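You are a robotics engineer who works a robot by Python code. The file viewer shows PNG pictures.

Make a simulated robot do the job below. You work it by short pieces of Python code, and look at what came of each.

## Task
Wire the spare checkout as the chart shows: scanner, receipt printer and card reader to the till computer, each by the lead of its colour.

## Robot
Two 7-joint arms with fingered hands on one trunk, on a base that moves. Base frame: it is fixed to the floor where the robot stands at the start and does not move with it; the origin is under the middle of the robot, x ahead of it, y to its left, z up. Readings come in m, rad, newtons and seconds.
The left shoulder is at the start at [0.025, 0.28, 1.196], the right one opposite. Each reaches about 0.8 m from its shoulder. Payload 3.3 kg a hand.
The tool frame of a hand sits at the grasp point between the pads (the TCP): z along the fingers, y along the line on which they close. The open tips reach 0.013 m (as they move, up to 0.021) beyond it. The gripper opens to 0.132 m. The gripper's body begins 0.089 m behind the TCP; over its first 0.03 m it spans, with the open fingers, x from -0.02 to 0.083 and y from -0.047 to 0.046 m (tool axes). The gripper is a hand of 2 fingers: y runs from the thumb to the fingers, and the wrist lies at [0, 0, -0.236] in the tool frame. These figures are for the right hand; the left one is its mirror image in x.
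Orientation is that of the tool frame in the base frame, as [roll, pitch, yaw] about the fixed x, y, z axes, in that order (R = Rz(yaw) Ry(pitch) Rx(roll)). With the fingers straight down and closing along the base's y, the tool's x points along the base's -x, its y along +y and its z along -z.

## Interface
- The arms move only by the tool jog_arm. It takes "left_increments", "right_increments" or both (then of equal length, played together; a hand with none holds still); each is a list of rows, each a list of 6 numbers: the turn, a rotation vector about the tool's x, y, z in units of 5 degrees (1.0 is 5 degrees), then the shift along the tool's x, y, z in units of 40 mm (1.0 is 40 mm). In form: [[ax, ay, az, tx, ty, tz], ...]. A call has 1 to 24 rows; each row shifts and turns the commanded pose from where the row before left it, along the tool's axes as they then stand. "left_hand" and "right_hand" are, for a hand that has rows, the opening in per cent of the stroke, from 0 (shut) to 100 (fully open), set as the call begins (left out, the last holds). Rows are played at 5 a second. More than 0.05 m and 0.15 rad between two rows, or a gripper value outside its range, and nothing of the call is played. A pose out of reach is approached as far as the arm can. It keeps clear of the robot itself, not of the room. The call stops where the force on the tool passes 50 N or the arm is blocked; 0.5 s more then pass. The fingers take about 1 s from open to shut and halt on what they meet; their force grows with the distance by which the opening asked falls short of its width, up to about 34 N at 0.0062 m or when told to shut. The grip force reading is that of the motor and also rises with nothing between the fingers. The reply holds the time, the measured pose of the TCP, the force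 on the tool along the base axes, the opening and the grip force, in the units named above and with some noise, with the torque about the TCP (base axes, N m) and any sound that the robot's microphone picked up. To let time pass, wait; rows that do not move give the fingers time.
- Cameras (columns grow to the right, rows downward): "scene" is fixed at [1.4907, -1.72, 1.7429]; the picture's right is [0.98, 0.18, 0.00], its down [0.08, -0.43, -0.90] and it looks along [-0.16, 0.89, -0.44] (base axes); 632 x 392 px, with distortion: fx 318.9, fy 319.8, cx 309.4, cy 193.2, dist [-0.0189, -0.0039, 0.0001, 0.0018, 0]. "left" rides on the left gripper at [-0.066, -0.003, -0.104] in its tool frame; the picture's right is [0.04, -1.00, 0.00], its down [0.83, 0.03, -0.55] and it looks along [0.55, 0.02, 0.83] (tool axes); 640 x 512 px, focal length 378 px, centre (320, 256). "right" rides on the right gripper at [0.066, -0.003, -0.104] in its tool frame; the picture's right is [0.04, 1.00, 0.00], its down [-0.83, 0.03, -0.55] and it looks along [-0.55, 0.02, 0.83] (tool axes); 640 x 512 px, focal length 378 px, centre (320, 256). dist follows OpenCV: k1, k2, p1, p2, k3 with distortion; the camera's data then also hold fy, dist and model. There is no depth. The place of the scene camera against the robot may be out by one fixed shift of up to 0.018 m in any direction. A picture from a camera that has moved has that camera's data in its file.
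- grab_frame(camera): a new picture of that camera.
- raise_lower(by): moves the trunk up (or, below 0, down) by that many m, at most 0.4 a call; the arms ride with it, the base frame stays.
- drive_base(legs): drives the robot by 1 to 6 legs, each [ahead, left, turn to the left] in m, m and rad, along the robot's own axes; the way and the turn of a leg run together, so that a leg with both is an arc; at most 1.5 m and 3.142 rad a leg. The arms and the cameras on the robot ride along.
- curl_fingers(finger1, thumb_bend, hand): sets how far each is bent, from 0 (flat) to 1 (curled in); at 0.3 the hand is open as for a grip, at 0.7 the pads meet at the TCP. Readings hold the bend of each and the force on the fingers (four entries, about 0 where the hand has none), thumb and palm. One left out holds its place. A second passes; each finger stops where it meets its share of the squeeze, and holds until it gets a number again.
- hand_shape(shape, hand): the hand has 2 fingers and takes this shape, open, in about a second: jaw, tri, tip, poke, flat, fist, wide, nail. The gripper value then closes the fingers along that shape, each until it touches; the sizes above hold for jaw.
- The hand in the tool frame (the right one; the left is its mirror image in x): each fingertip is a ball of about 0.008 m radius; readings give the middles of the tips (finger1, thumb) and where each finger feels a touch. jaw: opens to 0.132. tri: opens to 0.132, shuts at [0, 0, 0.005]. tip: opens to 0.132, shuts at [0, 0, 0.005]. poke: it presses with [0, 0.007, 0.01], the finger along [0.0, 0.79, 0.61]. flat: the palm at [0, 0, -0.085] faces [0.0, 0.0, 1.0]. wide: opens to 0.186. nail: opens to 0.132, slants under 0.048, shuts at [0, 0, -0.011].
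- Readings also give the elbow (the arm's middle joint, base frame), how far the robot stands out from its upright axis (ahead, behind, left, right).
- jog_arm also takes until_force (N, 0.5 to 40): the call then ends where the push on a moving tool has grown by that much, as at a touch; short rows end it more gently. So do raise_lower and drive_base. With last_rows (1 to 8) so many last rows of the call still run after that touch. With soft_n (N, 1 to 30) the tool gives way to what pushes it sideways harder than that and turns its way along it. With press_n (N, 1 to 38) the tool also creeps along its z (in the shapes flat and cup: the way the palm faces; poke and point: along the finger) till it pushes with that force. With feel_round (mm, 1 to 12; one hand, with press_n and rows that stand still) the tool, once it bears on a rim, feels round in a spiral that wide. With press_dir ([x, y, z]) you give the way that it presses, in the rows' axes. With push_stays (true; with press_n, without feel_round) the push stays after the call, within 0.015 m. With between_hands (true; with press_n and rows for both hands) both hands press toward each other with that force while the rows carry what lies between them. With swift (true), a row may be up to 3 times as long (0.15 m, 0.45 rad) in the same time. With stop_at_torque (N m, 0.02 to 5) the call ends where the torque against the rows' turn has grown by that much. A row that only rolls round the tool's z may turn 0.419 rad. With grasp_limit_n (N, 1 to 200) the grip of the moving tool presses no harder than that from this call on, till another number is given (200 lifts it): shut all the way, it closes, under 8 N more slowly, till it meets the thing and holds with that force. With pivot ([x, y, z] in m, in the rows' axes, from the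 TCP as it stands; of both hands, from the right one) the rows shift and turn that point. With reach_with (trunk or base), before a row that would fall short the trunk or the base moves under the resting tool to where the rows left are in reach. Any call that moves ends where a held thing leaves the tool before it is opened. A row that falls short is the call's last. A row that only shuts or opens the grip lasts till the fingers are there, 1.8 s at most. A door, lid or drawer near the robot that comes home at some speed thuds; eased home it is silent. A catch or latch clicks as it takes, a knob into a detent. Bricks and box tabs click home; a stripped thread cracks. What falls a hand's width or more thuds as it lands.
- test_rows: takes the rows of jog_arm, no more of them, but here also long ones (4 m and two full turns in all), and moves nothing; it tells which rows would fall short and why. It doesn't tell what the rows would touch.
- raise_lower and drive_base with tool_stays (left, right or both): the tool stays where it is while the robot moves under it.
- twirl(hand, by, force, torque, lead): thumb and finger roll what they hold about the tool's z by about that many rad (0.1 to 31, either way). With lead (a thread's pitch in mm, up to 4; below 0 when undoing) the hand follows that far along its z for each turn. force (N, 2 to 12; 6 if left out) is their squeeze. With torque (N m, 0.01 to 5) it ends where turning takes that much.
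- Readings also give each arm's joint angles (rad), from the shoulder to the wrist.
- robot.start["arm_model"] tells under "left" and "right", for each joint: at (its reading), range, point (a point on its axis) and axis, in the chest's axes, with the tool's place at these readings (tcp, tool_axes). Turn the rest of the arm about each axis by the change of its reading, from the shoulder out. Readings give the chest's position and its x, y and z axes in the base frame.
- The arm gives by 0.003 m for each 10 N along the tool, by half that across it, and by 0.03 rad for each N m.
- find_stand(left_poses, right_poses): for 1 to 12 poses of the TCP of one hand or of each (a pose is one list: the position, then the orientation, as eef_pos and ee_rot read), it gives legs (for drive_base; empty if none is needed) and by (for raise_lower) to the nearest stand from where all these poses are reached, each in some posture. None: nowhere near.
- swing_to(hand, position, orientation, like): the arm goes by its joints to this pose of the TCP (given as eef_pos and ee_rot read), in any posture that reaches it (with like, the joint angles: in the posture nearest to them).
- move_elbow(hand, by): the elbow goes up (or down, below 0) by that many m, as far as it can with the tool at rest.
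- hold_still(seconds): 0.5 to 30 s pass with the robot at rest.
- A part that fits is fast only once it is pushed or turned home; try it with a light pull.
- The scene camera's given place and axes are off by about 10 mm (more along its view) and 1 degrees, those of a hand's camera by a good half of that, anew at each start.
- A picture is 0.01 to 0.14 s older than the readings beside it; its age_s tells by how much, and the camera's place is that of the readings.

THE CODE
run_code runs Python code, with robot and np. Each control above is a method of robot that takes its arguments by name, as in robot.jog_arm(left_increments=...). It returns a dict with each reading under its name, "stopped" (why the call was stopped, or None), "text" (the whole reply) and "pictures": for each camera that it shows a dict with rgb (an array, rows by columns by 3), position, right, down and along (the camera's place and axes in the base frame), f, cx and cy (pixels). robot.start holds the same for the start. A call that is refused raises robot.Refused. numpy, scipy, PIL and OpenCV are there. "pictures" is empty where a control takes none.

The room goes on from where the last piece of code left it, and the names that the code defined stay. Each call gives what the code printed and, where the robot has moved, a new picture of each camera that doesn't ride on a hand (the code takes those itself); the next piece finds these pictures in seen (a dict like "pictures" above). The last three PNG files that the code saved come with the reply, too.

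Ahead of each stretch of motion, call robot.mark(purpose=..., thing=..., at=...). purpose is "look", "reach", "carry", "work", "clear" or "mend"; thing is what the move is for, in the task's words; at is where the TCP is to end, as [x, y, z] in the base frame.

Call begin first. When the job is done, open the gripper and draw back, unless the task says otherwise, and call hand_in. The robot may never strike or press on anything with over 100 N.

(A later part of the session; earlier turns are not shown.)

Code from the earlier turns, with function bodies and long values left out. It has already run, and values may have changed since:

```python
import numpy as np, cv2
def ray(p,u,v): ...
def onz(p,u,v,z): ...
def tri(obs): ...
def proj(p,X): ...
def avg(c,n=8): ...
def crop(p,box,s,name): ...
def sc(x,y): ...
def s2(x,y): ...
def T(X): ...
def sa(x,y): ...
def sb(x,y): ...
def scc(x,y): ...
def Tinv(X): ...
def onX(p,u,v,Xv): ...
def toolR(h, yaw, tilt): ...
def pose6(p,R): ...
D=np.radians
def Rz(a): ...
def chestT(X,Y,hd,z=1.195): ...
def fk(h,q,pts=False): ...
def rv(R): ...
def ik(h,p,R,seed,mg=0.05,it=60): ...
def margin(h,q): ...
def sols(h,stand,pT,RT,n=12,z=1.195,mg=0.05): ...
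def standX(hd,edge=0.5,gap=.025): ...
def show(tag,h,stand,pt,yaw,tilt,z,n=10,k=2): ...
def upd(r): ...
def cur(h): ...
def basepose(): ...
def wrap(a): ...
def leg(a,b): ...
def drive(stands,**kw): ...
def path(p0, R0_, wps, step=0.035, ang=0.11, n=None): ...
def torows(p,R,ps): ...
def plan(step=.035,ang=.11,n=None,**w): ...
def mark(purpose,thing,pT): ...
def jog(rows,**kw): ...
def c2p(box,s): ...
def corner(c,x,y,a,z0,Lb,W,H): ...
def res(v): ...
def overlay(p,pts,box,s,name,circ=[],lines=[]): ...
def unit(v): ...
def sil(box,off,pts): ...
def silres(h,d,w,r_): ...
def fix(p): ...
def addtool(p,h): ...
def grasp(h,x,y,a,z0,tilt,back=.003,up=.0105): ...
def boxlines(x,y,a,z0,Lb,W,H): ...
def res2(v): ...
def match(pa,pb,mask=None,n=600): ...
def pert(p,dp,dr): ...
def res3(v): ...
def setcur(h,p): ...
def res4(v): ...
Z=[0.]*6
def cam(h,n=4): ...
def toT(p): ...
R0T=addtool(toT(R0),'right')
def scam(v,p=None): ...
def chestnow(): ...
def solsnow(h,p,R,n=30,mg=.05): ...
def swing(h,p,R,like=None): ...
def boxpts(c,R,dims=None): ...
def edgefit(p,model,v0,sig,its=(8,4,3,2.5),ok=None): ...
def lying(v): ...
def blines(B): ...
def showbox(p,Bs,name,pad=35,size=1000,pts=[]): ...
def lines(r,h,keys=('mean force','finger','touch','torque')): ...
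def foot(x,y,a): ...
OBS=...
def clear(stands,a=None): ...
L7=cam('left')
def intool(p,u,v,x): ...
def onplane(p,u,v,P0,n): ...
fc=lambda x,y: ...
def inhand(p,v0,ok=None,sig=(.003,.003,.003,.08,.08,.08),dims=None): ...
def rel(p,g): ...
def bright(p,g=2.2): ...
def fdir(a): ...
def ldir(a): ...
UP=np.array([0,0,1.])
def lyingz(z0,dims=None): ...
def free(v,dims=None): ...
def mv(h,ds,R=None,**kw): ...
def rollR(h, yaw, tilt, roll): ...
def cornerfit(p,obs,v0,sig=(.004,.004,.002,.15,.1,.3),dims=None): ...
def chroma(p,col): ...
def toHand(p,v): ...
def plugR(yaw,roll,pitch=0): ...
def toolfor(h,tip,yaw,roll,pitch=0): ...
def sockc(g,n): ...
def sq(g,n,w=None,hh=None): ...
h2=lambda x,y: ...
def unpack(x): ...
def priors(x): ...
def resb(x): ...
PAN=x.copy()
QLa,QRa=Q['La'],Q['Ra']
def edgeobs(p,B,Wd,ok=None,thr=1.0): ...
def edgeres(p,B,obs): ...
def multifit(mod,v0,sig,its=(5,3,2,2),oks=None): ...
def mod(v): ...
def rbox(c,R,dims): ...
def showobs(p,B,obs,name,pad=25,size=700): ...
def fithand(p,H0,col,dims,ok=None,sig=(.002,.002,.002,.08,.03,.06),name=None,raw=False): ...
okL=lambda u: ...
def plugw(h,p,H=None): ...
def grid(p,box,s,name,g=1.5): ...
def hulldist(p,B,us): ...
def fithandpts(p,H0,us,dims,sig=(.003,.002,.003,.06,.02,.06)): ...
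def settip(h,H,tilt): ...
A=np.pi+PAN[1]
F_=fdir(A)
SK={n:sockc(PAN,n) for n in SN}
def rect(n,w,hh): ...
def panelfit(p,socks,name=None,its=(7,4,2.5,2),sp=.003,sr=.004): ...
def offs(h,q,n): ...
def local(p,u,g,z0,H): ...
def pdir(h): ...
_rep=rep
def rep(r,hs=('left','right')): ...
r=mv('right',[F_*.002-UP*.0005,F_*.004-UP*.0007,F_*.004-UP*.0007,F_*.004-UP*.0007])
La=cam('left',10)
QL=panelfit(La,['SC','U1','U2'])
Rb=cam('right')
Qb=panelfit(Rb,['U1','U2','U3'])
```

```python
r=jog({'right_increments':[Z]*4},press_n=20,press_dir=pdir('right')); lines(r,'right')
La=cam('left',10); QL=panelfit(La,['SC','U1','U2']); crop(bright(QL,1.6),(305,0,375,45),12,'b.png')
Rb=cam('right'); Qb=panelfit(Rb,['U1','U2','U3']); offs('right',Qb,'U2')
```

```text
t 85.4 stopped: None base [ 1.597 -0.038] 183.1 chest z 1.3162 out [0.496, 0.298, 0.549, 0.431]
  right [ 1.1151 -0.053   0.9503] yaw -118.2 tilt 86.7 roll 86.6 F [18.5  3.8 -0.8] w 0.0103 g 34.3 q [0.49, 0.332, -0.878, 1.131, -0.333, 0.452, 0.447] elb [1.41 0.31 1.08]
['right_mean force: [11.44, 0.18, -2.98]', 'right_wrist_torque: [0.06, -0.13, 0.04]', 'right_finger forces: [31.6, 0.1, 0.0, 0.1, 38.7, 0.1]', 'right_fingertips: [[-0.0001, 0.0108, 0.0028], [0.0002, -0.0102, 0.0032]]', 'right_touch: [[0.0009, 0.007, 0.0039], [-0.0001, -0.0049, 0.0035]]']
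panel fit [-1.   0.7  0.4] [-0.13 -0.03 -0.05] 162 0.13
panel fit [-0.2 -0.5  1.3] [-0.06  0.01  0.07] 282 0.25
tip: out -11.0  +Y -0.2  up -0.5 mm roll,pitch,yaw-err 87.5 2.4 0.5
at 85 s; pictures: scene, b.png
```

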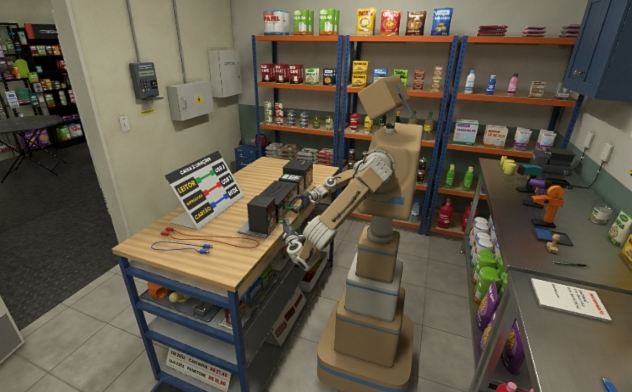

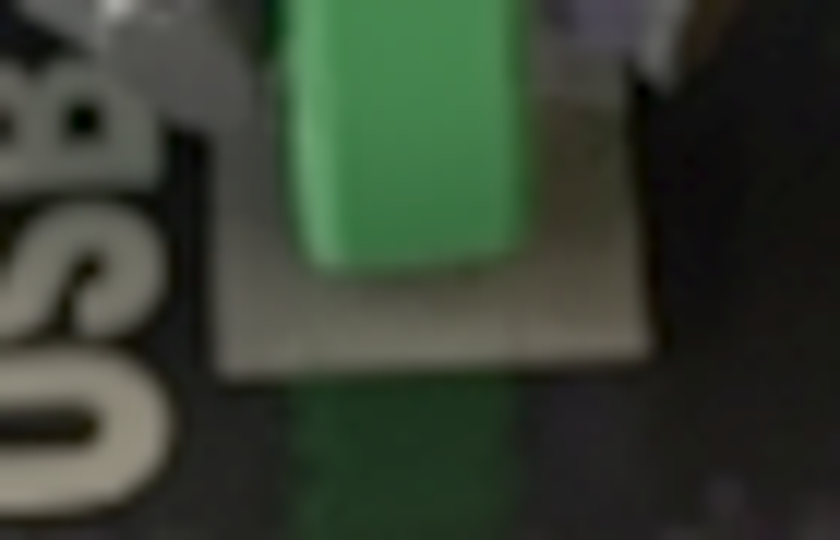

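```python
p,R=cur('right'); mark('clear','green lead',p-R[:,2]*.07+UP*.02)
r=mv('right',[-F_*.003,-F_*.006+UP*.001,-F_*.007+UP*.003],right_hand=17); lines(r,'right')
Rb=cam('right'); crop(bright(Rb,1.5),(200,130,440,370),3.5,'a.png')
```

```text
t 86.4 stopped: None base [ 1.597 -0.038] 183.1 chest z 1.3179 out [0.5, 0.298, 0.551, 0.433]
  right [ 1.1125 -0.0526  0.9569] yaw -118.7 tilt 86.8 roll 86.8 F [-0.4  0.3  1.8] w 0.0243 g 0.0 q [0.478, 0.34, -0.867, 1.176, -0.323, 0.421, 0.447] elb [1.41 0.31 1.07]
['right_wrist_torque: [0.08, -0.03, 0.04]', 'right_finger forces: [0.0, 0.0, 0.1, 0.0, 2.2, 0.1]', 'right_fingertips: [[-0.0002, 0.0186, 0.005], [-0.0001, -0.0199, 0.004]]', 'right_touch: [-, [0.0002, -0.0593, -0.0426]]']
at 86 s; pictures: scene, a.png
```

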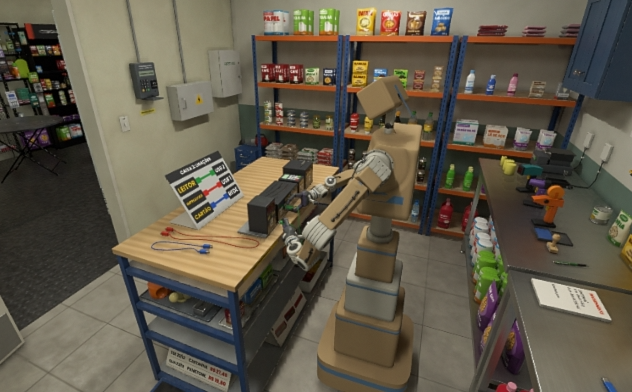

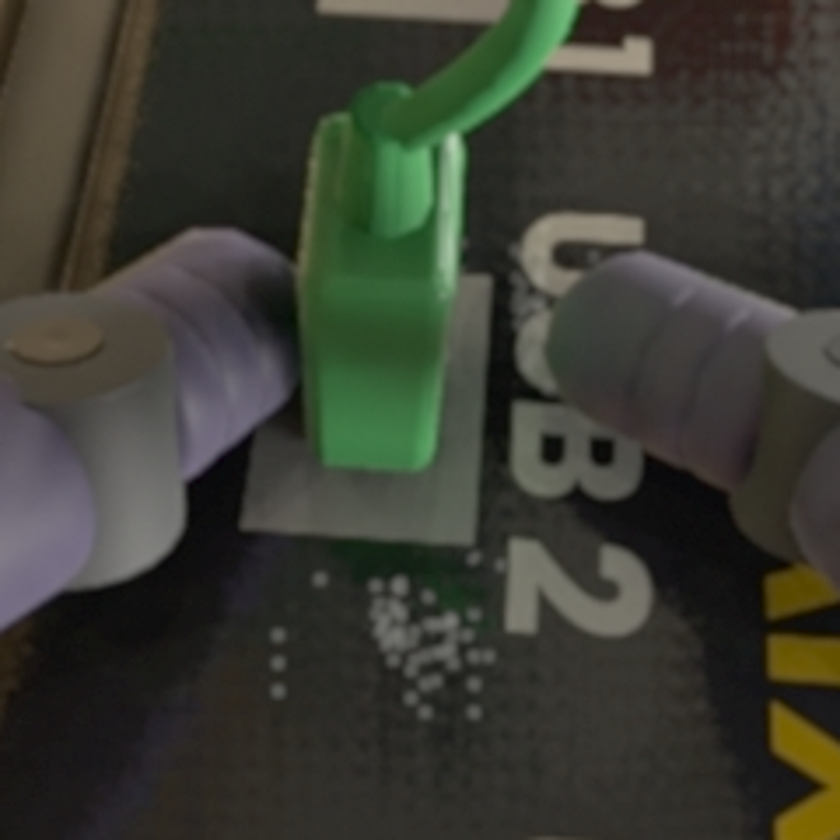

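```python
La=cam('left'); QL=panelfit(La,['SC','U1','U2']); setcur('left',QL); offs('left',QL,'SC')
p,R=cur('right'); bz=-R[:,2]*np.array([1,1,0])
wr=[(p+bz*.025+UP*.0005,R),(p+bz*.05-F_*.02+UP*.02,R)]
RO,PI=D(-87),D(2.2)
wl=[toolfor('left',SK['SC']-F_*.02+UP*.004,A,RO,PI),toolfor('left',SK['SC']-F_*.008+UP*.0005,A,RO,PI)]
r=jog(plan(left=wl,right=wr,n=7)); lines(r,'left')
La=cam('left'); QL=panelfit(La,['SC','U1','U2'],'a.png'); offs('left',QL,'SC')
Rb=cam('right'); crop(bright(Rb,1.4),(0,0,640,512),1.8,'b.png')
```

```text
panel fit [-0.6  0.2 -1. ] [-0.14 -0.03 -0.11] 156 0.14
tip: out 37.5  +Y -2.3  up 16.5 mm roll,pitch,yaw-err -90.0 -0.1 -0.3
t 88.8 stopped: None base [ 1.597 -0.038] 183.1 chest z 1.3178 out [0.47, 0.298, 0.541, 0.488]
  left [ 1.1508 -0.2404  0.9526] yaw 133.4 tilt 86.1 roll 86.1 F [-0.4  0.1 -0.4] w 0.0165 g 34.1 q [0.787, 0.803, -1.906, 1.335, 0.791, 0.426, 1.187] elb [ 1.45 -0.52  1.15]
  right [ 1.1549 -0.0067  0.974 ] yaw -118.6 tilt 86.9 roll 86.9 F [ 0.8 -0.9 -0.1] w 0.023 g 0.0 q [0.316, 0.538, -0.789, 1.494, -0.318, 0.358, 0.496] elb [1.46 0.37 1.07]
['left_wrist_torque: [-0.03, -0.01, -0.02]', 'left_finger forces: [27.4, 0.0, 0.0, 0.1, 27.5, 0.0]', 'left_fingertips: [[0.0004, 0.0083, 0.0018], [-0.0003, -0.0109, 0.0024]]', 'left_touch: [[0.0001, 0.0057, 0.0019], [-0.0008, -0.0059, 0.0022]]']
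panel fit [-1.9  0.1 -0.1] [-0.16 -0.01 -0.07] 166 0.13
tip: out 9.2  +Y 0.4  up 0.6 mm roll,pitch,yaw-err -87.0 2.4 0.2
at 89 s; pictures: scene, a.png, b.png
```

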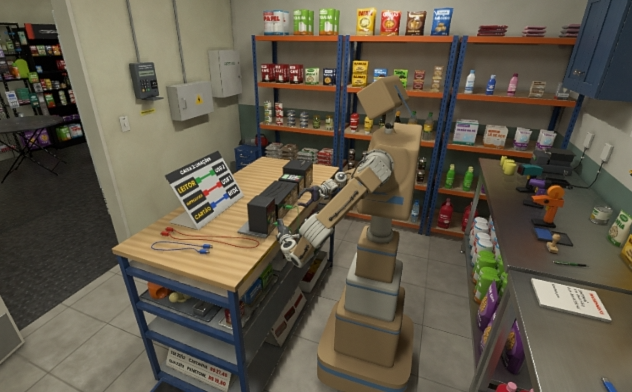

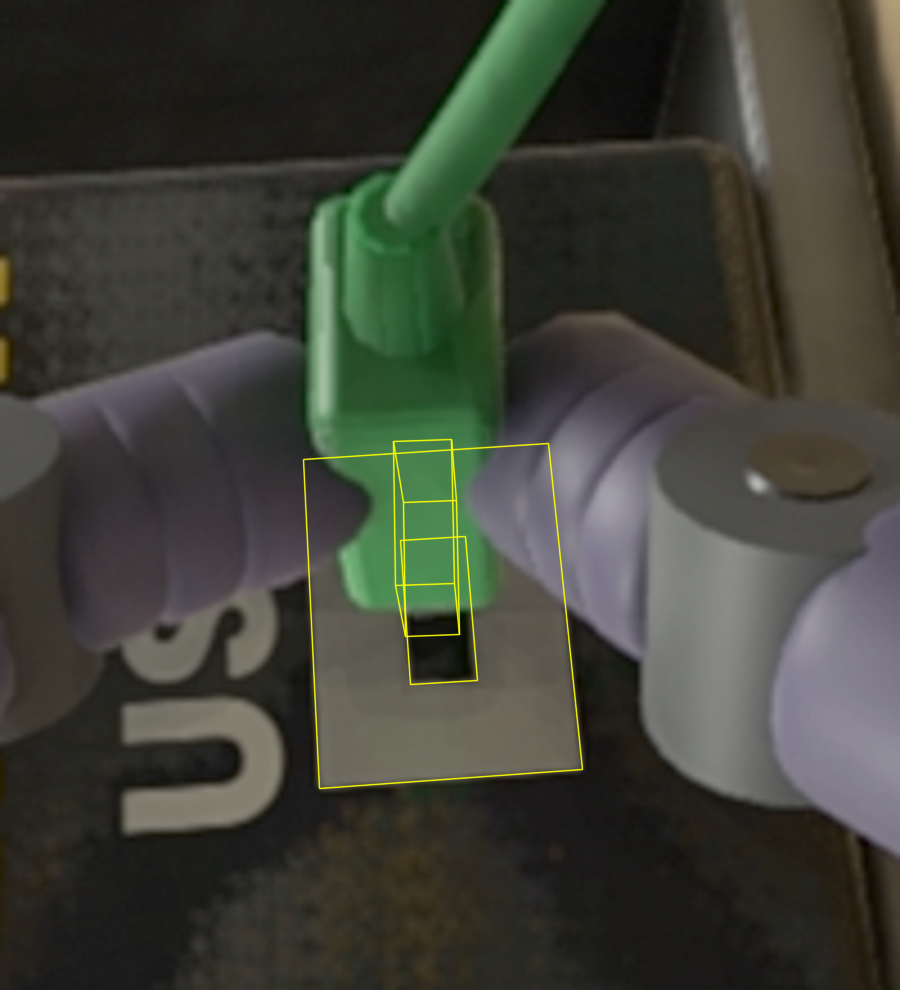

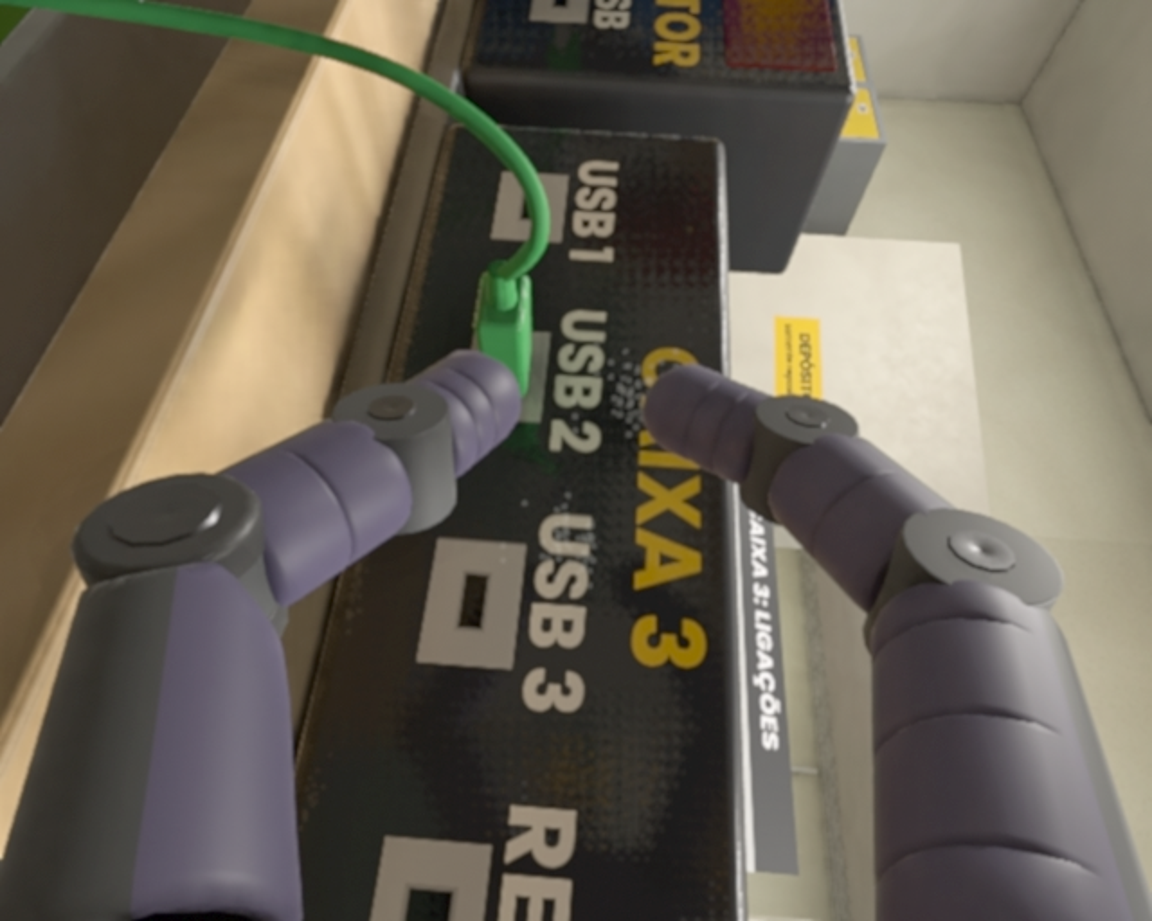

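```python
def enter(h,q,n,RO,PI,socks,dz=0,uf=6):
    setcur(h,q); tip,_=plugw(h,q); d0=(tip-SK[n])@F_
    ds=list(np.arange(d0+.003,-.001,.003))+[0,.002,.004,.006,.008,.010]
    r=jog({h+'_increments':torows(*cur(h),[toolfor(h,SK[n]+F_*d+UP*dz,A,RO,PI) for d in ds])},until_force=uf); lines(r,h,('mean','torque','touch'))
    q=panelfit(cam(h),socks,'a.png'); return q,offs(h,q,n)@F_
def home(h,n,socks,N=22,k=5):
    r=jog({h+'_increments':[Z]*k},press_n=N,press_dir=pdir(h)); lines(r,h,('mean','torque','touch'))
    q=panelfit(cam(h),socks,'b.png'); return q,offs(h,q,n)@F_,r.get('heard')
mark('work','green lead',toolfor('left',SK['SC']+F_*.011,A,RO,PI)[0])
QL,d=enter('left',QL,'SC',RO,PI,['SC','U1','U2'])
if d>.0028: QL,d,hd=home('left','SC',['SC','U1','U2'])
Rb=cam('right'); crop(bright(Rb,1.6),(270,0,370,60),9,'c.png')
```

```text
t 90.6 stopped: stopped in row 6 (left hand): the force on the tool changed by as much as was asked; the commanded pose now lies on the row's line, as far along as the tool got base [ 1.597 -0.038] 183.1 chest z 1.3168 out [0.479, 0.298, 0.535, 0.488]
  left [ 1.1422 -0.2437  0.9499] yaw 132.6 tilt 86.4 roll 86.4 F [ 2.7 -1.9  0.7] w 0.0168 g 34.3 q [0.784, 0.778, -1.881, 1.271, 0.782, 0.466, 1.211] elb [ 1.45 -0.51  1.15]
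['left_wrist_torque: [0.02, 0.0, -0.01]', 'left_touch: [[-0.0004, 0.0051, 0.0019], [0.0004, -0.007, 0.0021]]']
panel fit [-0.9  0.6  0.6] [ 0.08  0.   -0.08] 144 0.14
tip: out 0.2  +Y -1.7  up -0.7 mm roll,pitch,yaw-err -86.9 2.0 -0.1
at 91 s; pictures: scene, a.png, c.png
```

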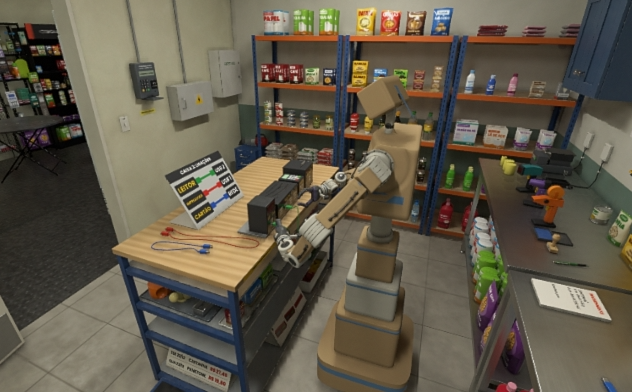

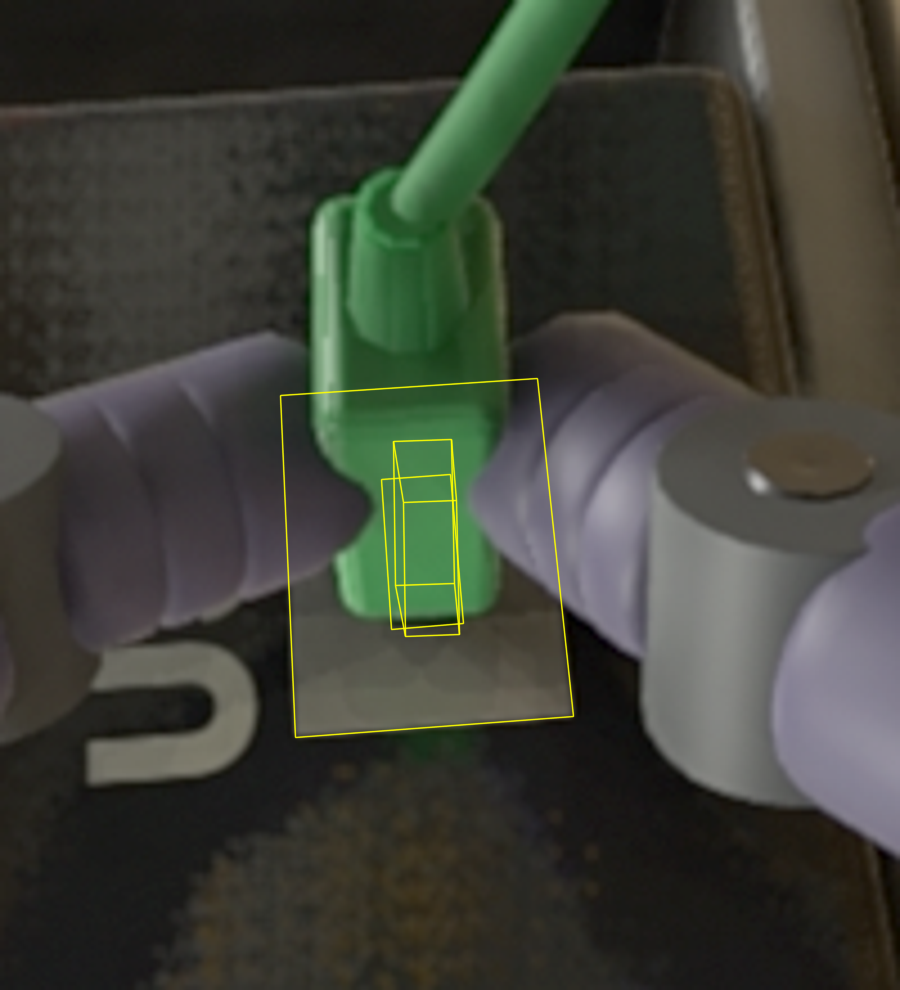

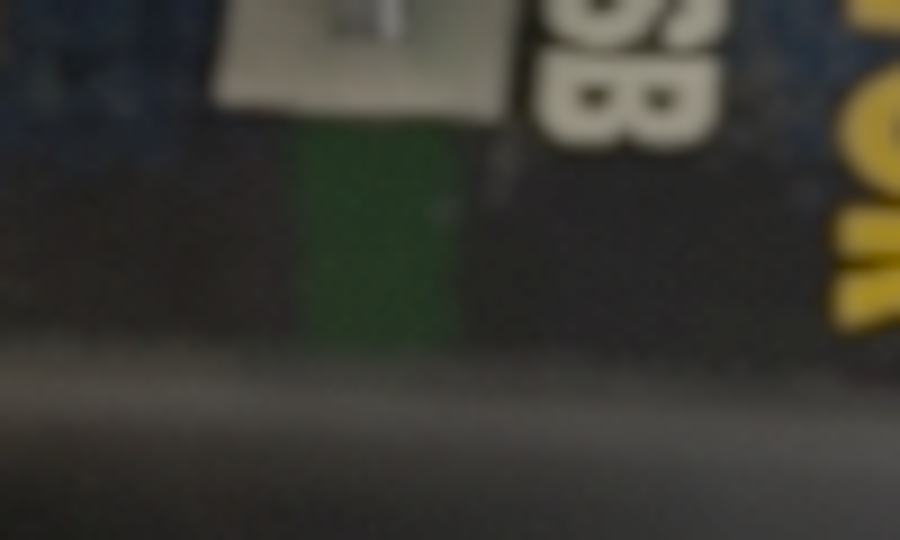

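```python
QL,d,hd=home('left','SC',['SC','U1','U2'])
Rb=cam('right'); crop(bright(Rb,1.6),(270,0,370,60),9,'c.png')
```

```text
t 91.9 stopped: None base [ 1.597 -0.038] 183.1 chest z 1.3173 out [0.485, 0.298, 0.531, 0.487]
  left [ 1.1376 -0.2439  0.9505] yaw 133.2 tilt 85.8 roll 85.8 F [17.1 -2.4  5.6] w 0.0171 g 34.6 q [0.792, 0.764, -1.868, 1.236, 0.756, 0.476, 1.236] elb [ 1.44 -0.51  1.15]
   HEARD snap
['left_mean force: [11.37, -4.56, 2.73]', 'left_wrist_torque: [-0.29, -0.37, 0.23]', 'left_touch: [[-0.0002, 0.0061, 0.0023], [0.0002, -0.0063, 0.0028]]']
panel fit [-0.6  0.5  1.5] [-0.04 -0.01  0.39] 115 0.12
tip: out -5.6  +Y -1.8  up -1.2 mm roll,pitch,yaw-err -86.7 2.7 0.1
at 92 s; pictures: scene, b.png, c.png
```

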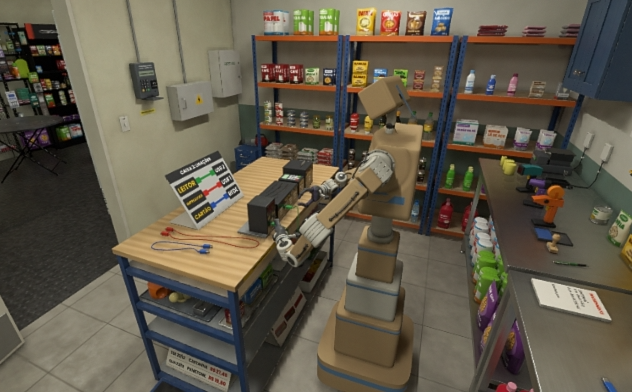

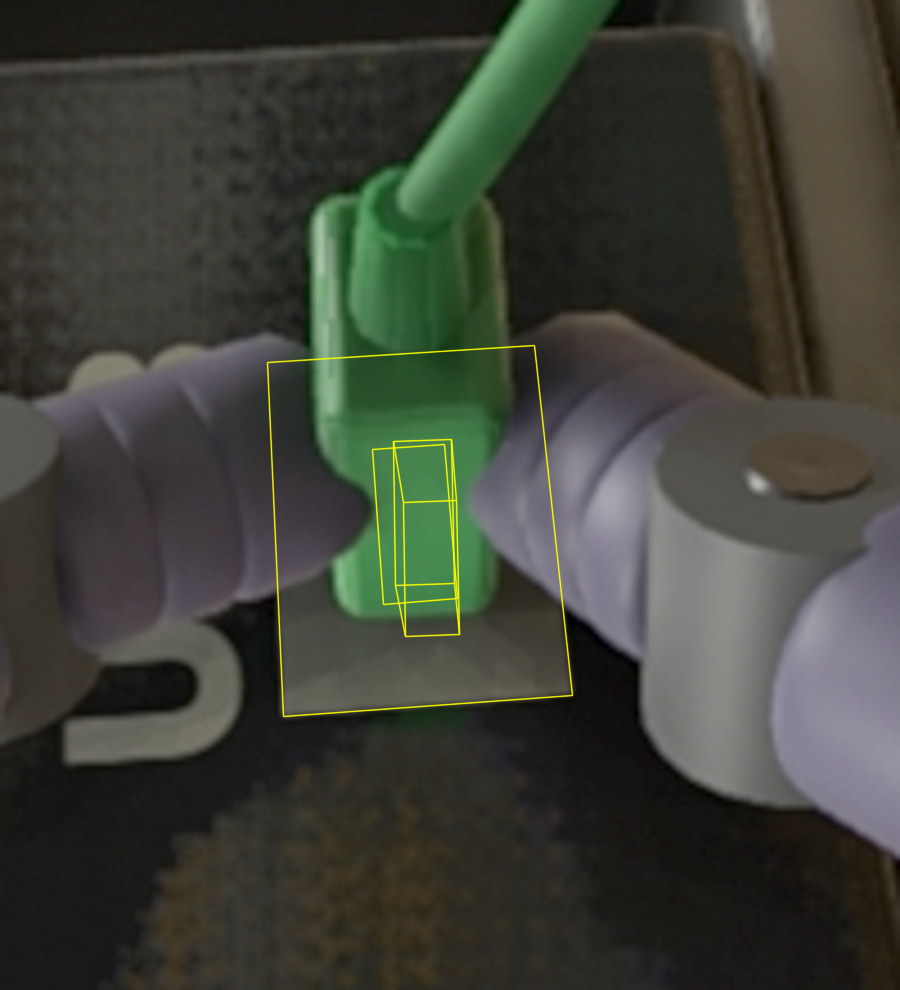

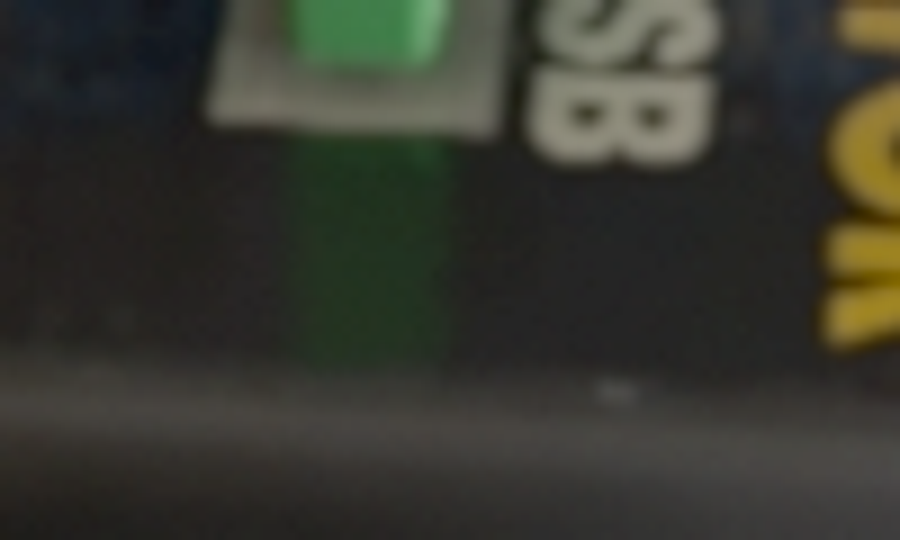

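```python
lat=ldir(PAN[1])
r=mv('left',[-F_*.004,-F_*.008-lat*.0007+UP*.0005,-F_*.0105-lat*.001+UP*.0008,-F_*.0105-lat*.001+UP*.0008,-F_*.0105-lat*.001+UP*.0008]); lines(r,'left',('mean','torque','touch'))
QL=panelfit(cam('left'),['SC','U1','U2'],'b.png'); offs('left',QL,'SC')
Rb=cam('right'); crop(bright(Rb,1.6),(270,0,370,60),9,'c.png')
```

```text
t 92.9 stopped: None base [ 1.597 -0.038] 183.1 chest z 1.3182 out [0.485, 0.298, 0.534, 0.488]
  left [ 1.1365 -0.2432  0.9507] yaw 132.7 tilt 86.3 roll 86.3 F [-4.1 -0.8 -1.8] w 0.0168 g 33.6 q [0.784, 0.777, -1.866, 1.264, 0.77, 0.468, 1.216] elb [ 1.45 -0.51  1.15]
['left_mean force: [-4.33, -0.39, -0.4]', 'left_wrist_torque: [-0.03, -0.03, 0.05]', 'left_touch: [[0.0003, 0.0051, 0.0019], [0.0001, -0.0066, 0.0026]]']
panel fit [-0.9 -0.9 -0.1] [ 0.03 -0.    0.31] 116 0.12
tip: out -4.9  +Y -2.0  up -0.5 mm roll,pitch,yaw-err -86.9 2.2 0.4
at 93 s; pictures: scene, b.png, c.png
```

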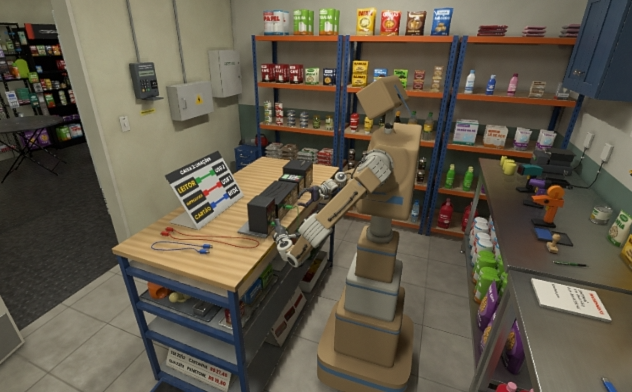

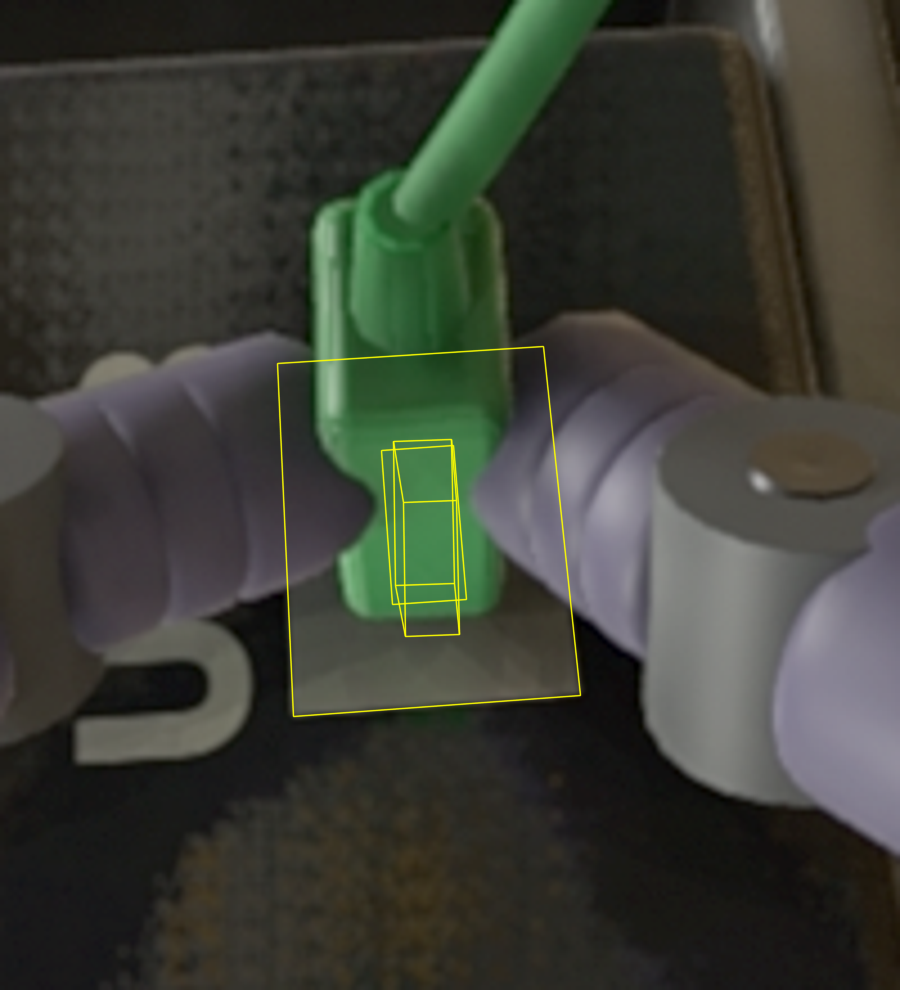

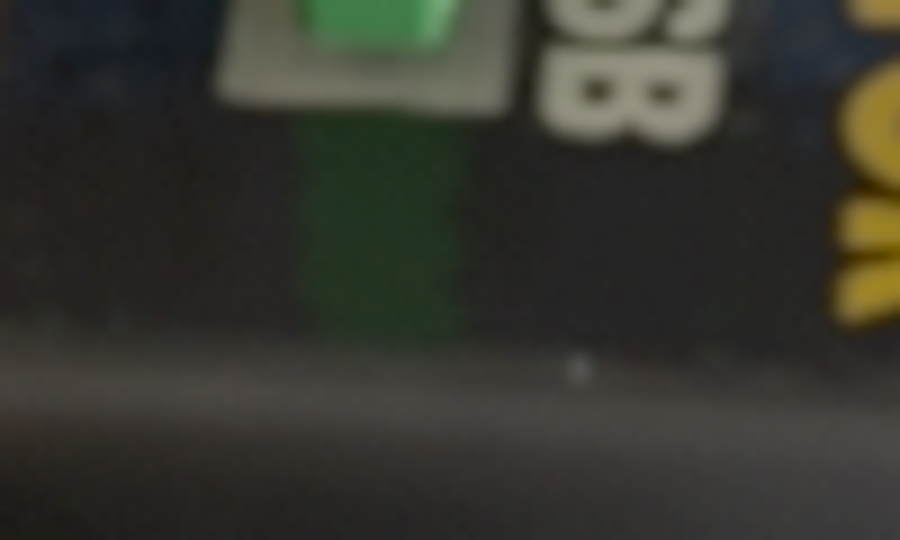

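```python
def letgo(h,thing,fwd=.002,op=17):
    p,R=cur(h); bz=-R[:,2]*np.array([1,1,0]); mark('clear',thing,p+bz*.05-F_*.02+UP*.02)
    r=mv(h,[F_*fwd,F_*fwd+UP*.002,F_*fwd+UP*.003,F_*fwd+UP*.003+bz*.012,UP*.0035+bz*.03,bz*.05-F_*.02+UP*.02],**{h+'_hand':op}); lines(r,h,('touch',)); return r
r=letgo('left','green lead')
La=cam('left'); crop(bright(La,1.4),(0,0,640,512),1.6,'a.png')
Rb=cam('right'); crop(bright(Rb,1.4),(150,0,480,280),3,'b.png')
L7f=pert(L7,PAN[29:32],PAN[32:35]); fcb=lambda x,y:(205+(1400-x)/10-.5,345+(700-y)/10-.5)
ZT=.9015
for n,q in [('b1',[(945,268),(1022,285),(885,372),(962,385)]),('b2',[(1200,330),(1280,345),(1145,432),(1225,447)])]:
    X=np.array([onz(L7f,*fcb(*u),ZT+.016) for u in q]); d=X[2:].mean(0)-X[:2].mean(0); print(n,X.mean(0),np.degrees(np.arctan2(d[1],d[0])),np.linalg.norm(d),np.linalg.norm(X[0]-X[1]))
print('loop',onz(L7f,292/1.5,664/1.5,ZT),'red',onz(L7f,218/1.5,648/1.5,ZT+.008),'corners',onz(L7f,643/1.5,495/1.5,ZT),onz(L7f,288/1.5,715/1.5,ZT),'trolley',onz(L7f,562/1.5,218/1.5,.15),onz(L7f,750/1.5,393/1.5,.15))
Lq=QLa; print('red from La',onz(Lq,*h2(741,950),ZT+.008),onz(Lq,*h2(747,1015),ZT+.008),'chart',onz(Lq,*h2(768,884),ZT),'plate',onz(Lq,*h2(790,838),ZT+.013),onz(Lq,*h2(903,860),ZT+.013))
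R0f=fix(R0T); print('R0 red',onz(R0f,325,306,ZT+.008),onz(R0f,297,306,ZT+.008),'chart',onz(R0f,376,274,ZT),onz(R0f,344.5,359,ZT),'blue',onz(R0f,268,402,ZT+.008),onz(R0f,246,403,ZT+.008))
```

```text
t 94.7 stopped: None base [ 1.597 -0.038] 183.1 chest z 1.3173 out [0.456, 0.298, 0.577, 0.488]
  left [ 1.1922 -0.2809  0.9708] yaw 132.7 tilt 86.3 roll 86.3 F [ 0.3 -0.   0.2] w 0.0226 g 0.2 q [0.766, 0.984, -1.909, 1.501, 0.799, 0.485, 1.131] elb [ 1.48 -0.55  1.18]
[]
b1 [ 0.9203 -0.5057  0.9175] 17.90692081978035 0.029477710309136797 0.012139624416610926
b2 [ 0.9077 -0.4679  0.9175] 16.94755082568504 0.0286617633082464 0.012025809149449248
loop [ 0.6618 -0.5607  0.9015] red [ 0.6552 -0.4659  0.9095] corners [ 1.1659 -0.6293  0.9015] [ 0.5197 -0.6381  0.9015] trolley [ 1.1431 -0.6746  0.15  ] [ 1.1505 -1.3631  0.15  ]
red from La [ 0.6087 -0.4368  0.9095] [ 0.6323 -0.4747  0.9095] chart [ 0.759  -0.3655  0.9015] plate [ 0.963  -0.3164  0.9145] [ 1.1197 -0.3036  0.9145]
R0 red [ 0.6528 -0.4252  0.9095] [ 0.6628 -0.466   0.9095] chart [ 0.583  -0.3669  0.9015] [ 0.7678 -0.3623  0.9015] blue [ 0.9064 -0.4709  0.9095] [ 0.9194 -0.5102  0.9095]
at 95 s; pictures: scene, a.png, b.png
```

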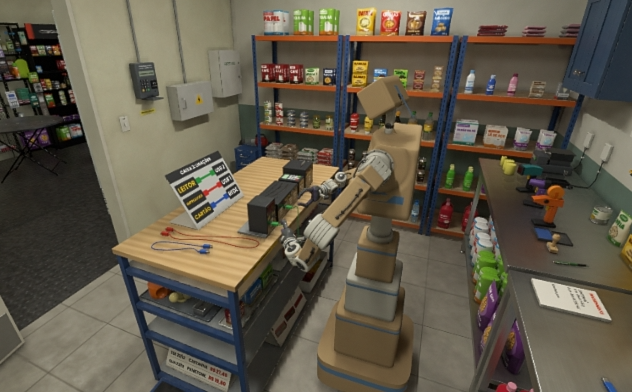

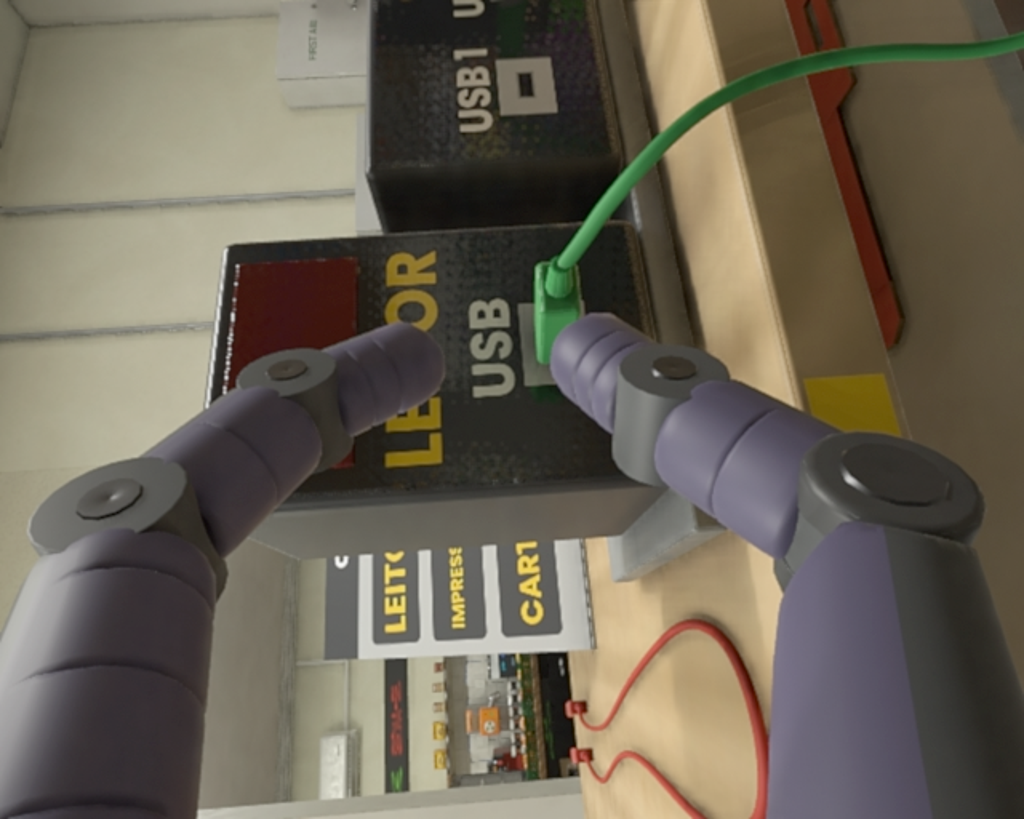

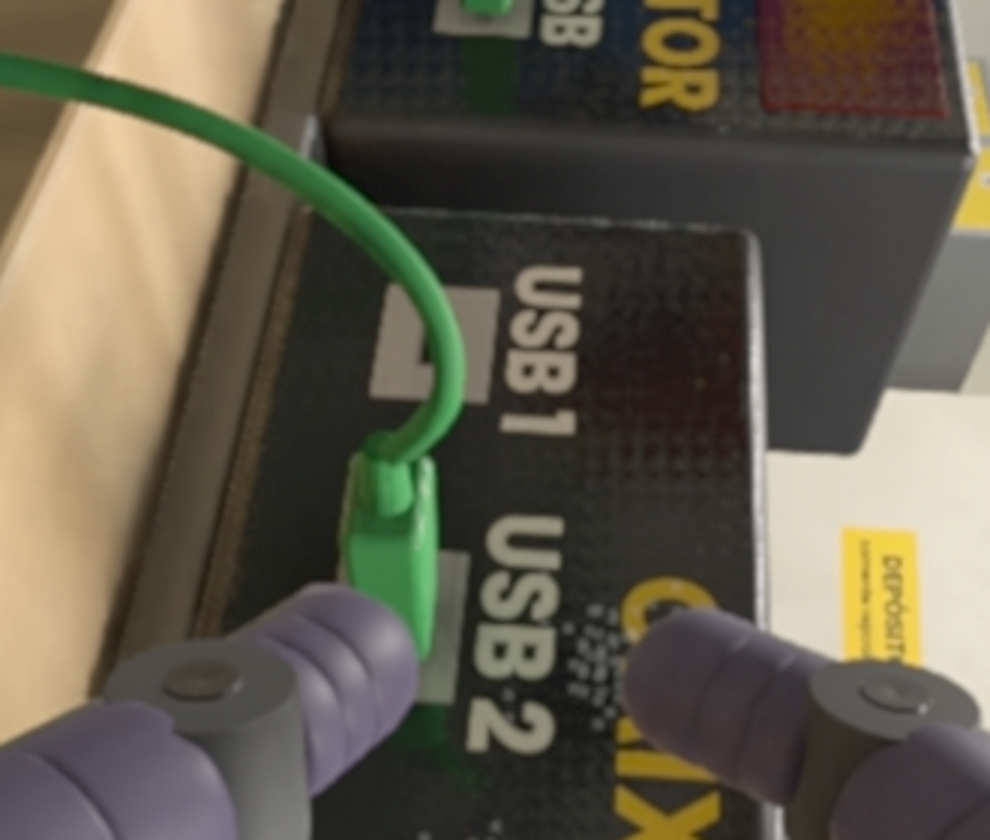

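```python
OBS['table']=(.505,1.167,-.642,.745); OBS['trolley']=(.62,1.155,-1.45,-.67)
b1=np.array([.920,-.507,D(17.5)]); b2=np.array([.907,-.469,D(17.5)])
def best(h,stand,p,R,z,fam=lambda q:-2.4<q[2]<-.3,n=14):
    s=[a_ for a_ in sols(h,stand,p,R,n,z) if fam(a_[0])]
    return (s[0][0].round(2),s[0][1].round(2),round(margin(h,s[0][0]),2)) if s else None
for z in [1.317]:
  for hd in [100,112,125]:
    for Y in [-.45,-.6,-.75]:
        st_=(1.167+standX(D(hd),gap=.03),Y,D(hd)); g,Rg=grasp('left',*b1,ZT,30)
        print('L',z,hd,np.round(st_[:2],2),best('left',st_,g,Rg,z),best('left',st_,g+UP*.08,Rg,z))
  for hd in [240,252,265]:
    for Y in [-.2,-.35,-.5]:
        st_=(1.167+standX(D(hd),gap=.03),Y,D(hd)); g,Rg=grasp('right',*b2,ZT,30)
        print('R',z,hd,np.round(st_[:2],2),best('right',st_,g,Rg,z),best('right',st_,g+UP*.08,Rg,z))
```

```text
L 1.317 100 [ 1.48 -0.45] (array([ 0.06,  1.83, -1.63,  1.49,  0.08,  0.86, -1.41]), array([ 0.92, -0.53,  1.36]), np.float64(0.73)) (array([ 0.81,  2.06, -1.67,  1.57, -0.95,  0.84, -1.91]), array([ 0.95, -0.6 ,  1.39]), np.float64(0.51))
L 1.317 100 [ 1.48 -0.6 ] (array([ 0.67,  1.63, -1.38,  1.38, -0.91,  0.69, -1.64]), array([ 0.91, -0.66,  1.31]), np.float64(0.56)) (array([ 0.56,  1.8 , -1.1 ,  1.53, -1.08,  0.73, -1.61]), array([ 0.92, -0.69,  1.36]), np.float64(0.38))
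L 1.317 100 [ 1.48 -0.75] (array([ 1.17,  1.04, -1.53,  0.59, -1.42,  0.64, -1.95]), array([ 0.94, -0.66,  1.25]), np.float64(0.05)) (array([ 1.87,  1.23, -2.33,  1.12, -1.15,  0.81, -1.52]), array([ 0.92, -0.7 ,  1.33]), np.float64(0.23))
L 1.317 112 [ 1.51 -0.45] (array([ 1.31,  1.46, -2.04,  1.01, -1.2 ,  0.8 , -2.14]), array([ 0.96, -0.59,  1.29]), np.float64(0.26)) (array([-0.21,  1.82, -0.55,  1.29, -1.08,  0.93, -1.95]), array([ 0.97, -0.61,  1.37]), np.float64(0.39))
L 1.317 112 [ 1.51 -0.6 ] (array([ 1.47,  1.1 , -2.23,  0.89, -1.04,  0.92, -1.78]), array([ 0.96, -0.64,  1.28]), np.float64(0.34)) (array([ 1.74,  1.17, -2.2 ,  0.96, -1.4 ,  0.82, -1.92]), array([ 0.95, -0.65,  1.32]), np.float64(0.07))
L 1.317 112 [ 1.51 -0.75] None None
L 1.317 125 [ 1.53 -0.45] None None
L 1.317 125 [ 1.53 -0.6 ] None None
L 1.317 125 [ 1.53 -0.75] None None
R 1.317 240 [ 1.53 -0.2 ] None None
R 1.317 240 [ 1.53 -0.35] None None
R 1.317 240 [ 1.53 -0.5 ] None None
R 1.317 252 [ 1.5 -0.2] None None
R 1.317 252 [ 1.5  -0.35] None None
R 1.317 252 [ 1.5 -0.5] (array([ 1.34,  1.24, -2.14,  0.83, -1.42,  0.73, -2.72]), array([ 0.94, -0.46,  1.28]), np.float64(0.05)) (array([-0.76,  2.12, -0.5 ,  1.4 , -0.53,  1.06, -2.04]), array([ 0.95, -0.47,  1.41]), np.float64(0.4))
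R 1.317 265 [ 1.46 -0.2 ] None None
R 1.317 265 [ 1.46 -0.35] (array([ 1.53,  1.39, -2.26,  1.16, -1.23,  0.7 , -2.27]), array([ 0.89, -0.4 ,  1.3 ]), np.float64(0.24)) (array([-0.49,  1.94, -0.39,  1.46, -0.93,  0.91, -2.01]), array([ 0.9 , -0.39,  1.39]), np.float64(0.54))
R 1.317 265 [ 1.46 -0.5 ] (array([ 0.69,  1.77, -1.72,  1.45, -0.92,  0.67, -2.32]), array([ 0.89, -0.45,  1.34]), np.float64(0.54)) (array([ 0.43,  1.99, -1.4 ,  1.62, -1.  ,  0.76, -2.31]), array([ 0.91, -0.44,  1.41]), np.float64(0.47))
at 95 s; pictures: none, as the robot has not moved
```

```python
def carry_to(stand,p,R):
    # the pose, as seen from 'stand', taken at the present stand
    b=basepose(); Rr=Rz(b[2]-stand[2]); return np.array([b[0],b[1],0])+Rr@(np.array(p)-np.array([stand[0],stand[1],0])),Rr@R
def relpose(x,y,z,h,yaw,tilt,roll=0,stand=None):
    b=stand or basepose(); return np.array([b[0],b[1],0])+Rz(b[2])@np.array([x,y,z]),rollR(h,b[2]+D(yaw),D(tilt),D(roll))
stB=(1.167+standX(D(103),gap=.03),-.53,D(103)); print(stB)
gb,Rgb=grasp('left',*b2,ZT,32,up=.0115); pre=gb-Rgb[:,2]*.08
print(best('left',stB,gb,Rgb,1.317),best('left',stB,pre,Rgb,1.317))
pl,Rl=carry_to(stB,pre,Rgb); print(pl)
p,R=cur('left'); pr,Rr_=cur('right')
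wl=[(p-F_*.04+UP*.04-lat*.04,rollR('left',A,D(30),D(-60))),(pl,Rl)]
wr=[(pr-F_*.04+UP*.04+lat*.04,Rr_),relpose(.38,-.2,1.06,'right',5,52,20)]
rows=plan(left=wl,right=wr,step=.04,ang=.12); t=robot.test_rows(**rows)['text']; print(len(rows['left_increments']),t)
clear([(1.6,-.3,D(150)),stB]); clear([stB])
```

```text
(np.float64(1.489626333073554), -0.53, np.float64(1.7976891295541595))
(array([ 1.34,  1.51, -2.05,  1.13, -1.07,  0.81, -1.87]), array([ 0.92, -0.6 ,  1.29]), np.float64(0.39)) (array([-0.61,  1.81, -0.33,  1.08, -0.89,  1.13, -1.8 ]), array([ 0.92, -0.58,  1.35]), np.float64(0.54))
[ 1.4427 -0.6492  0.9851]
19 right hand would fall short: row 18, 19 (row 18: joint 4 at its end (1 is at the shoulder); short by 0.006 m and 0.07 rad; the last pose is in reach with the trunk moved by 0.05 m; with reach_with the robot looks for a place from which the rows are in reach)
left fingertips at the last pose, as now bent (base frame): [[1.311, -0.909, 0.98], [1.274, -0.907, 0.981]]
right fingertips at the last pose, as now bent (base frame): [[1.207, -0.108, 1.064], [1.209, -0.072, 1.051]]
[-0.06  0.26 -0.58] {'table': 0.081, 'counter': 0.176}
[-0.12  0.23 -0.82] {'table': 0.021, 'counter': 0.176, 'trolley': 0.104}
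[-0.23  0.5  -1.4 ] {'table': 0.021, 'counter': 0.138, 'trolley': 0.104}
at 95 s; pictures: scene
```

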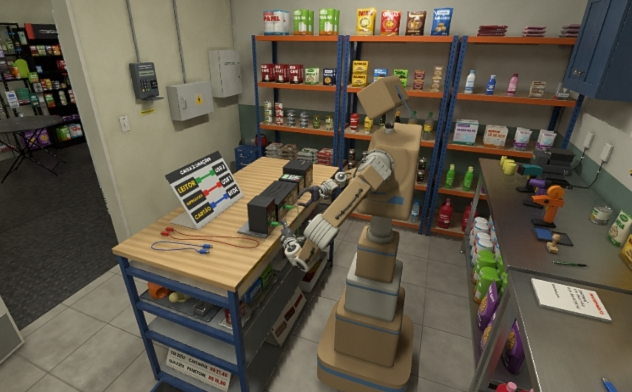

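```python
def sweep(stands,pts,k=5):
    a=basepose(); relp=[Rz(-a[2])@(np.array(p)-[a[0],a[1],0]) for p in pts]
    for b in stands:
        l=leg(a,b)
        for t in np.linspace(0,1,k+1)[1:]:
            w=l[2]*t; d=Rz(a[2]+w/2)@np.array([l[0]*t,l[1]*t,0])*(np.sin(w/2)/(w/2) if abs(w)>1e-6 else 1)
            print('  ',*[(np.array([a[0],a[1],0])+d+Rz(a[2]+w)@q).round(2) for q in relp])
        a=b
wr=[(pr-F_*.03+UP*.02+lat*.04,Rr_),relpose(.41,-.16,1.01,'right',20,45,35)]
rows=plan(left=wl,right=wr,step=.04,ang=.12); t=robot.test_rows(**rows)['text']; print(t)
sweep([stB],[pl,wr[-1][0]])
if 'every row is in reach' in t:
    mark('reach','blue lead',gb)
    r=jog(rows,left_hand=19,right_hand=19)
```

```text
every row is in reach
left fingertips at the last pose, as now bent (base frame): [[1.311, -0.909, 0.98], [1.274, -0.907, 0.981]]
right fingertips at the last pose, as now bent (base frame): [[1.177, -0.143, 1.018], [1.17, -0.113, 0.996]]
   [ 1.32 -0.69  0.99] [1.27 0.11 1.01]
   [ 1.19 -0.69  0.99] [1.36 0.09 1.01]
   [ 1.06 -0.65  0.99] [1.44 0.05 1.01]
   [ 0.95 -0.58  0.99] [ 1.51 -0.02  1.01]
   [ 0.86 -0.48  0.99] [ 1.55 -0.09  1.01]
t 99.5 stopped: None base [ 1.597 -0.038] 183.1 chest z 1.3162 out [0.434, 0.298, 0.788, 0.583]
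  left [ 1.441  -0.6517  0.9837] yaw 97.6 tilt 32.1 roll -0.0 F [0.1 0.6 0. ] w 0.0251 g 0.1 q [1.796, 1.365, -2.525, 0.745, -1.47, 1.037, -2.293] elb [ 1.53 -0.6   1.31]
  right [1.1775 0.0984 1.0125] yaw -151.4 tilt 54.5 roll 34.9 F [ 0.2  0.2 -0.6] w 0.0254 g 0.1 q [0.501, 0.979, -0.773, 2.154, -0.661, -0.382, 0.387] elb [1.45 0.46 1.17]
at 100 s; pictures: scene
```

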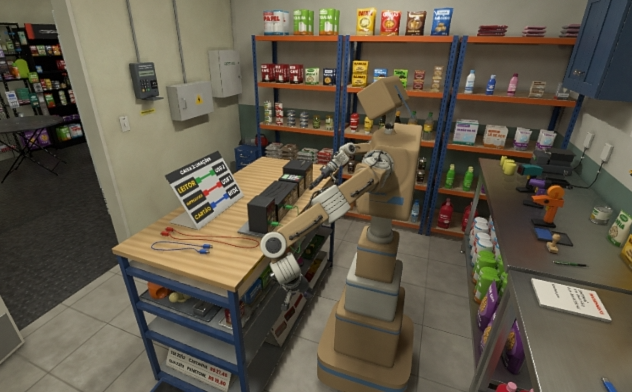

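```python
r=drive([stB])
La=cam('left'); overlay(La,[],(0,0,640,512),2,'a.png',lines=blines(lyingz(ZT)(b1))+blines(lyingz(ZT)(b2)))
print(robot.test_rows(**plan(left=[(gb,Rgb)]))['text'])
```

```text
t 103.4 stopped: None base [ 1.495 -0.524] 102.9 chest z 1.3151 out [0.434, 0.308, 0.787, 0.584]
  left [ 0.8666 -0.4798  0.9832] yaw 17.8 tilt 32.1 roll -0.2 F [ 0.6 -0.9  0.6] w 0.0251 g 0.0 q [1.798, 1.37, -2.515, 0.752, -1.47, 1.025, -2.286] elb [ 0.93 -0.56  1.31]
  right [ 1.5585 -0.0891  1.0122] yaw 128.6 tilt 54.4 roll 34.8 F [ 0.1 -0.2 -0.5] w 0.0254 g 0.1 q [0.499, 0.981, -0.771, 2.152, -0.66, -0.379, 0.387] elb [ 1.96 -0.29  1.17]
every row is in reach
left fingertips at the last pose, as now bent (base frame): [[0.801, -0.654, 0.914], [0.797, -0.612, 0.914]]
at 103 s; pictures: scene, a.png
```

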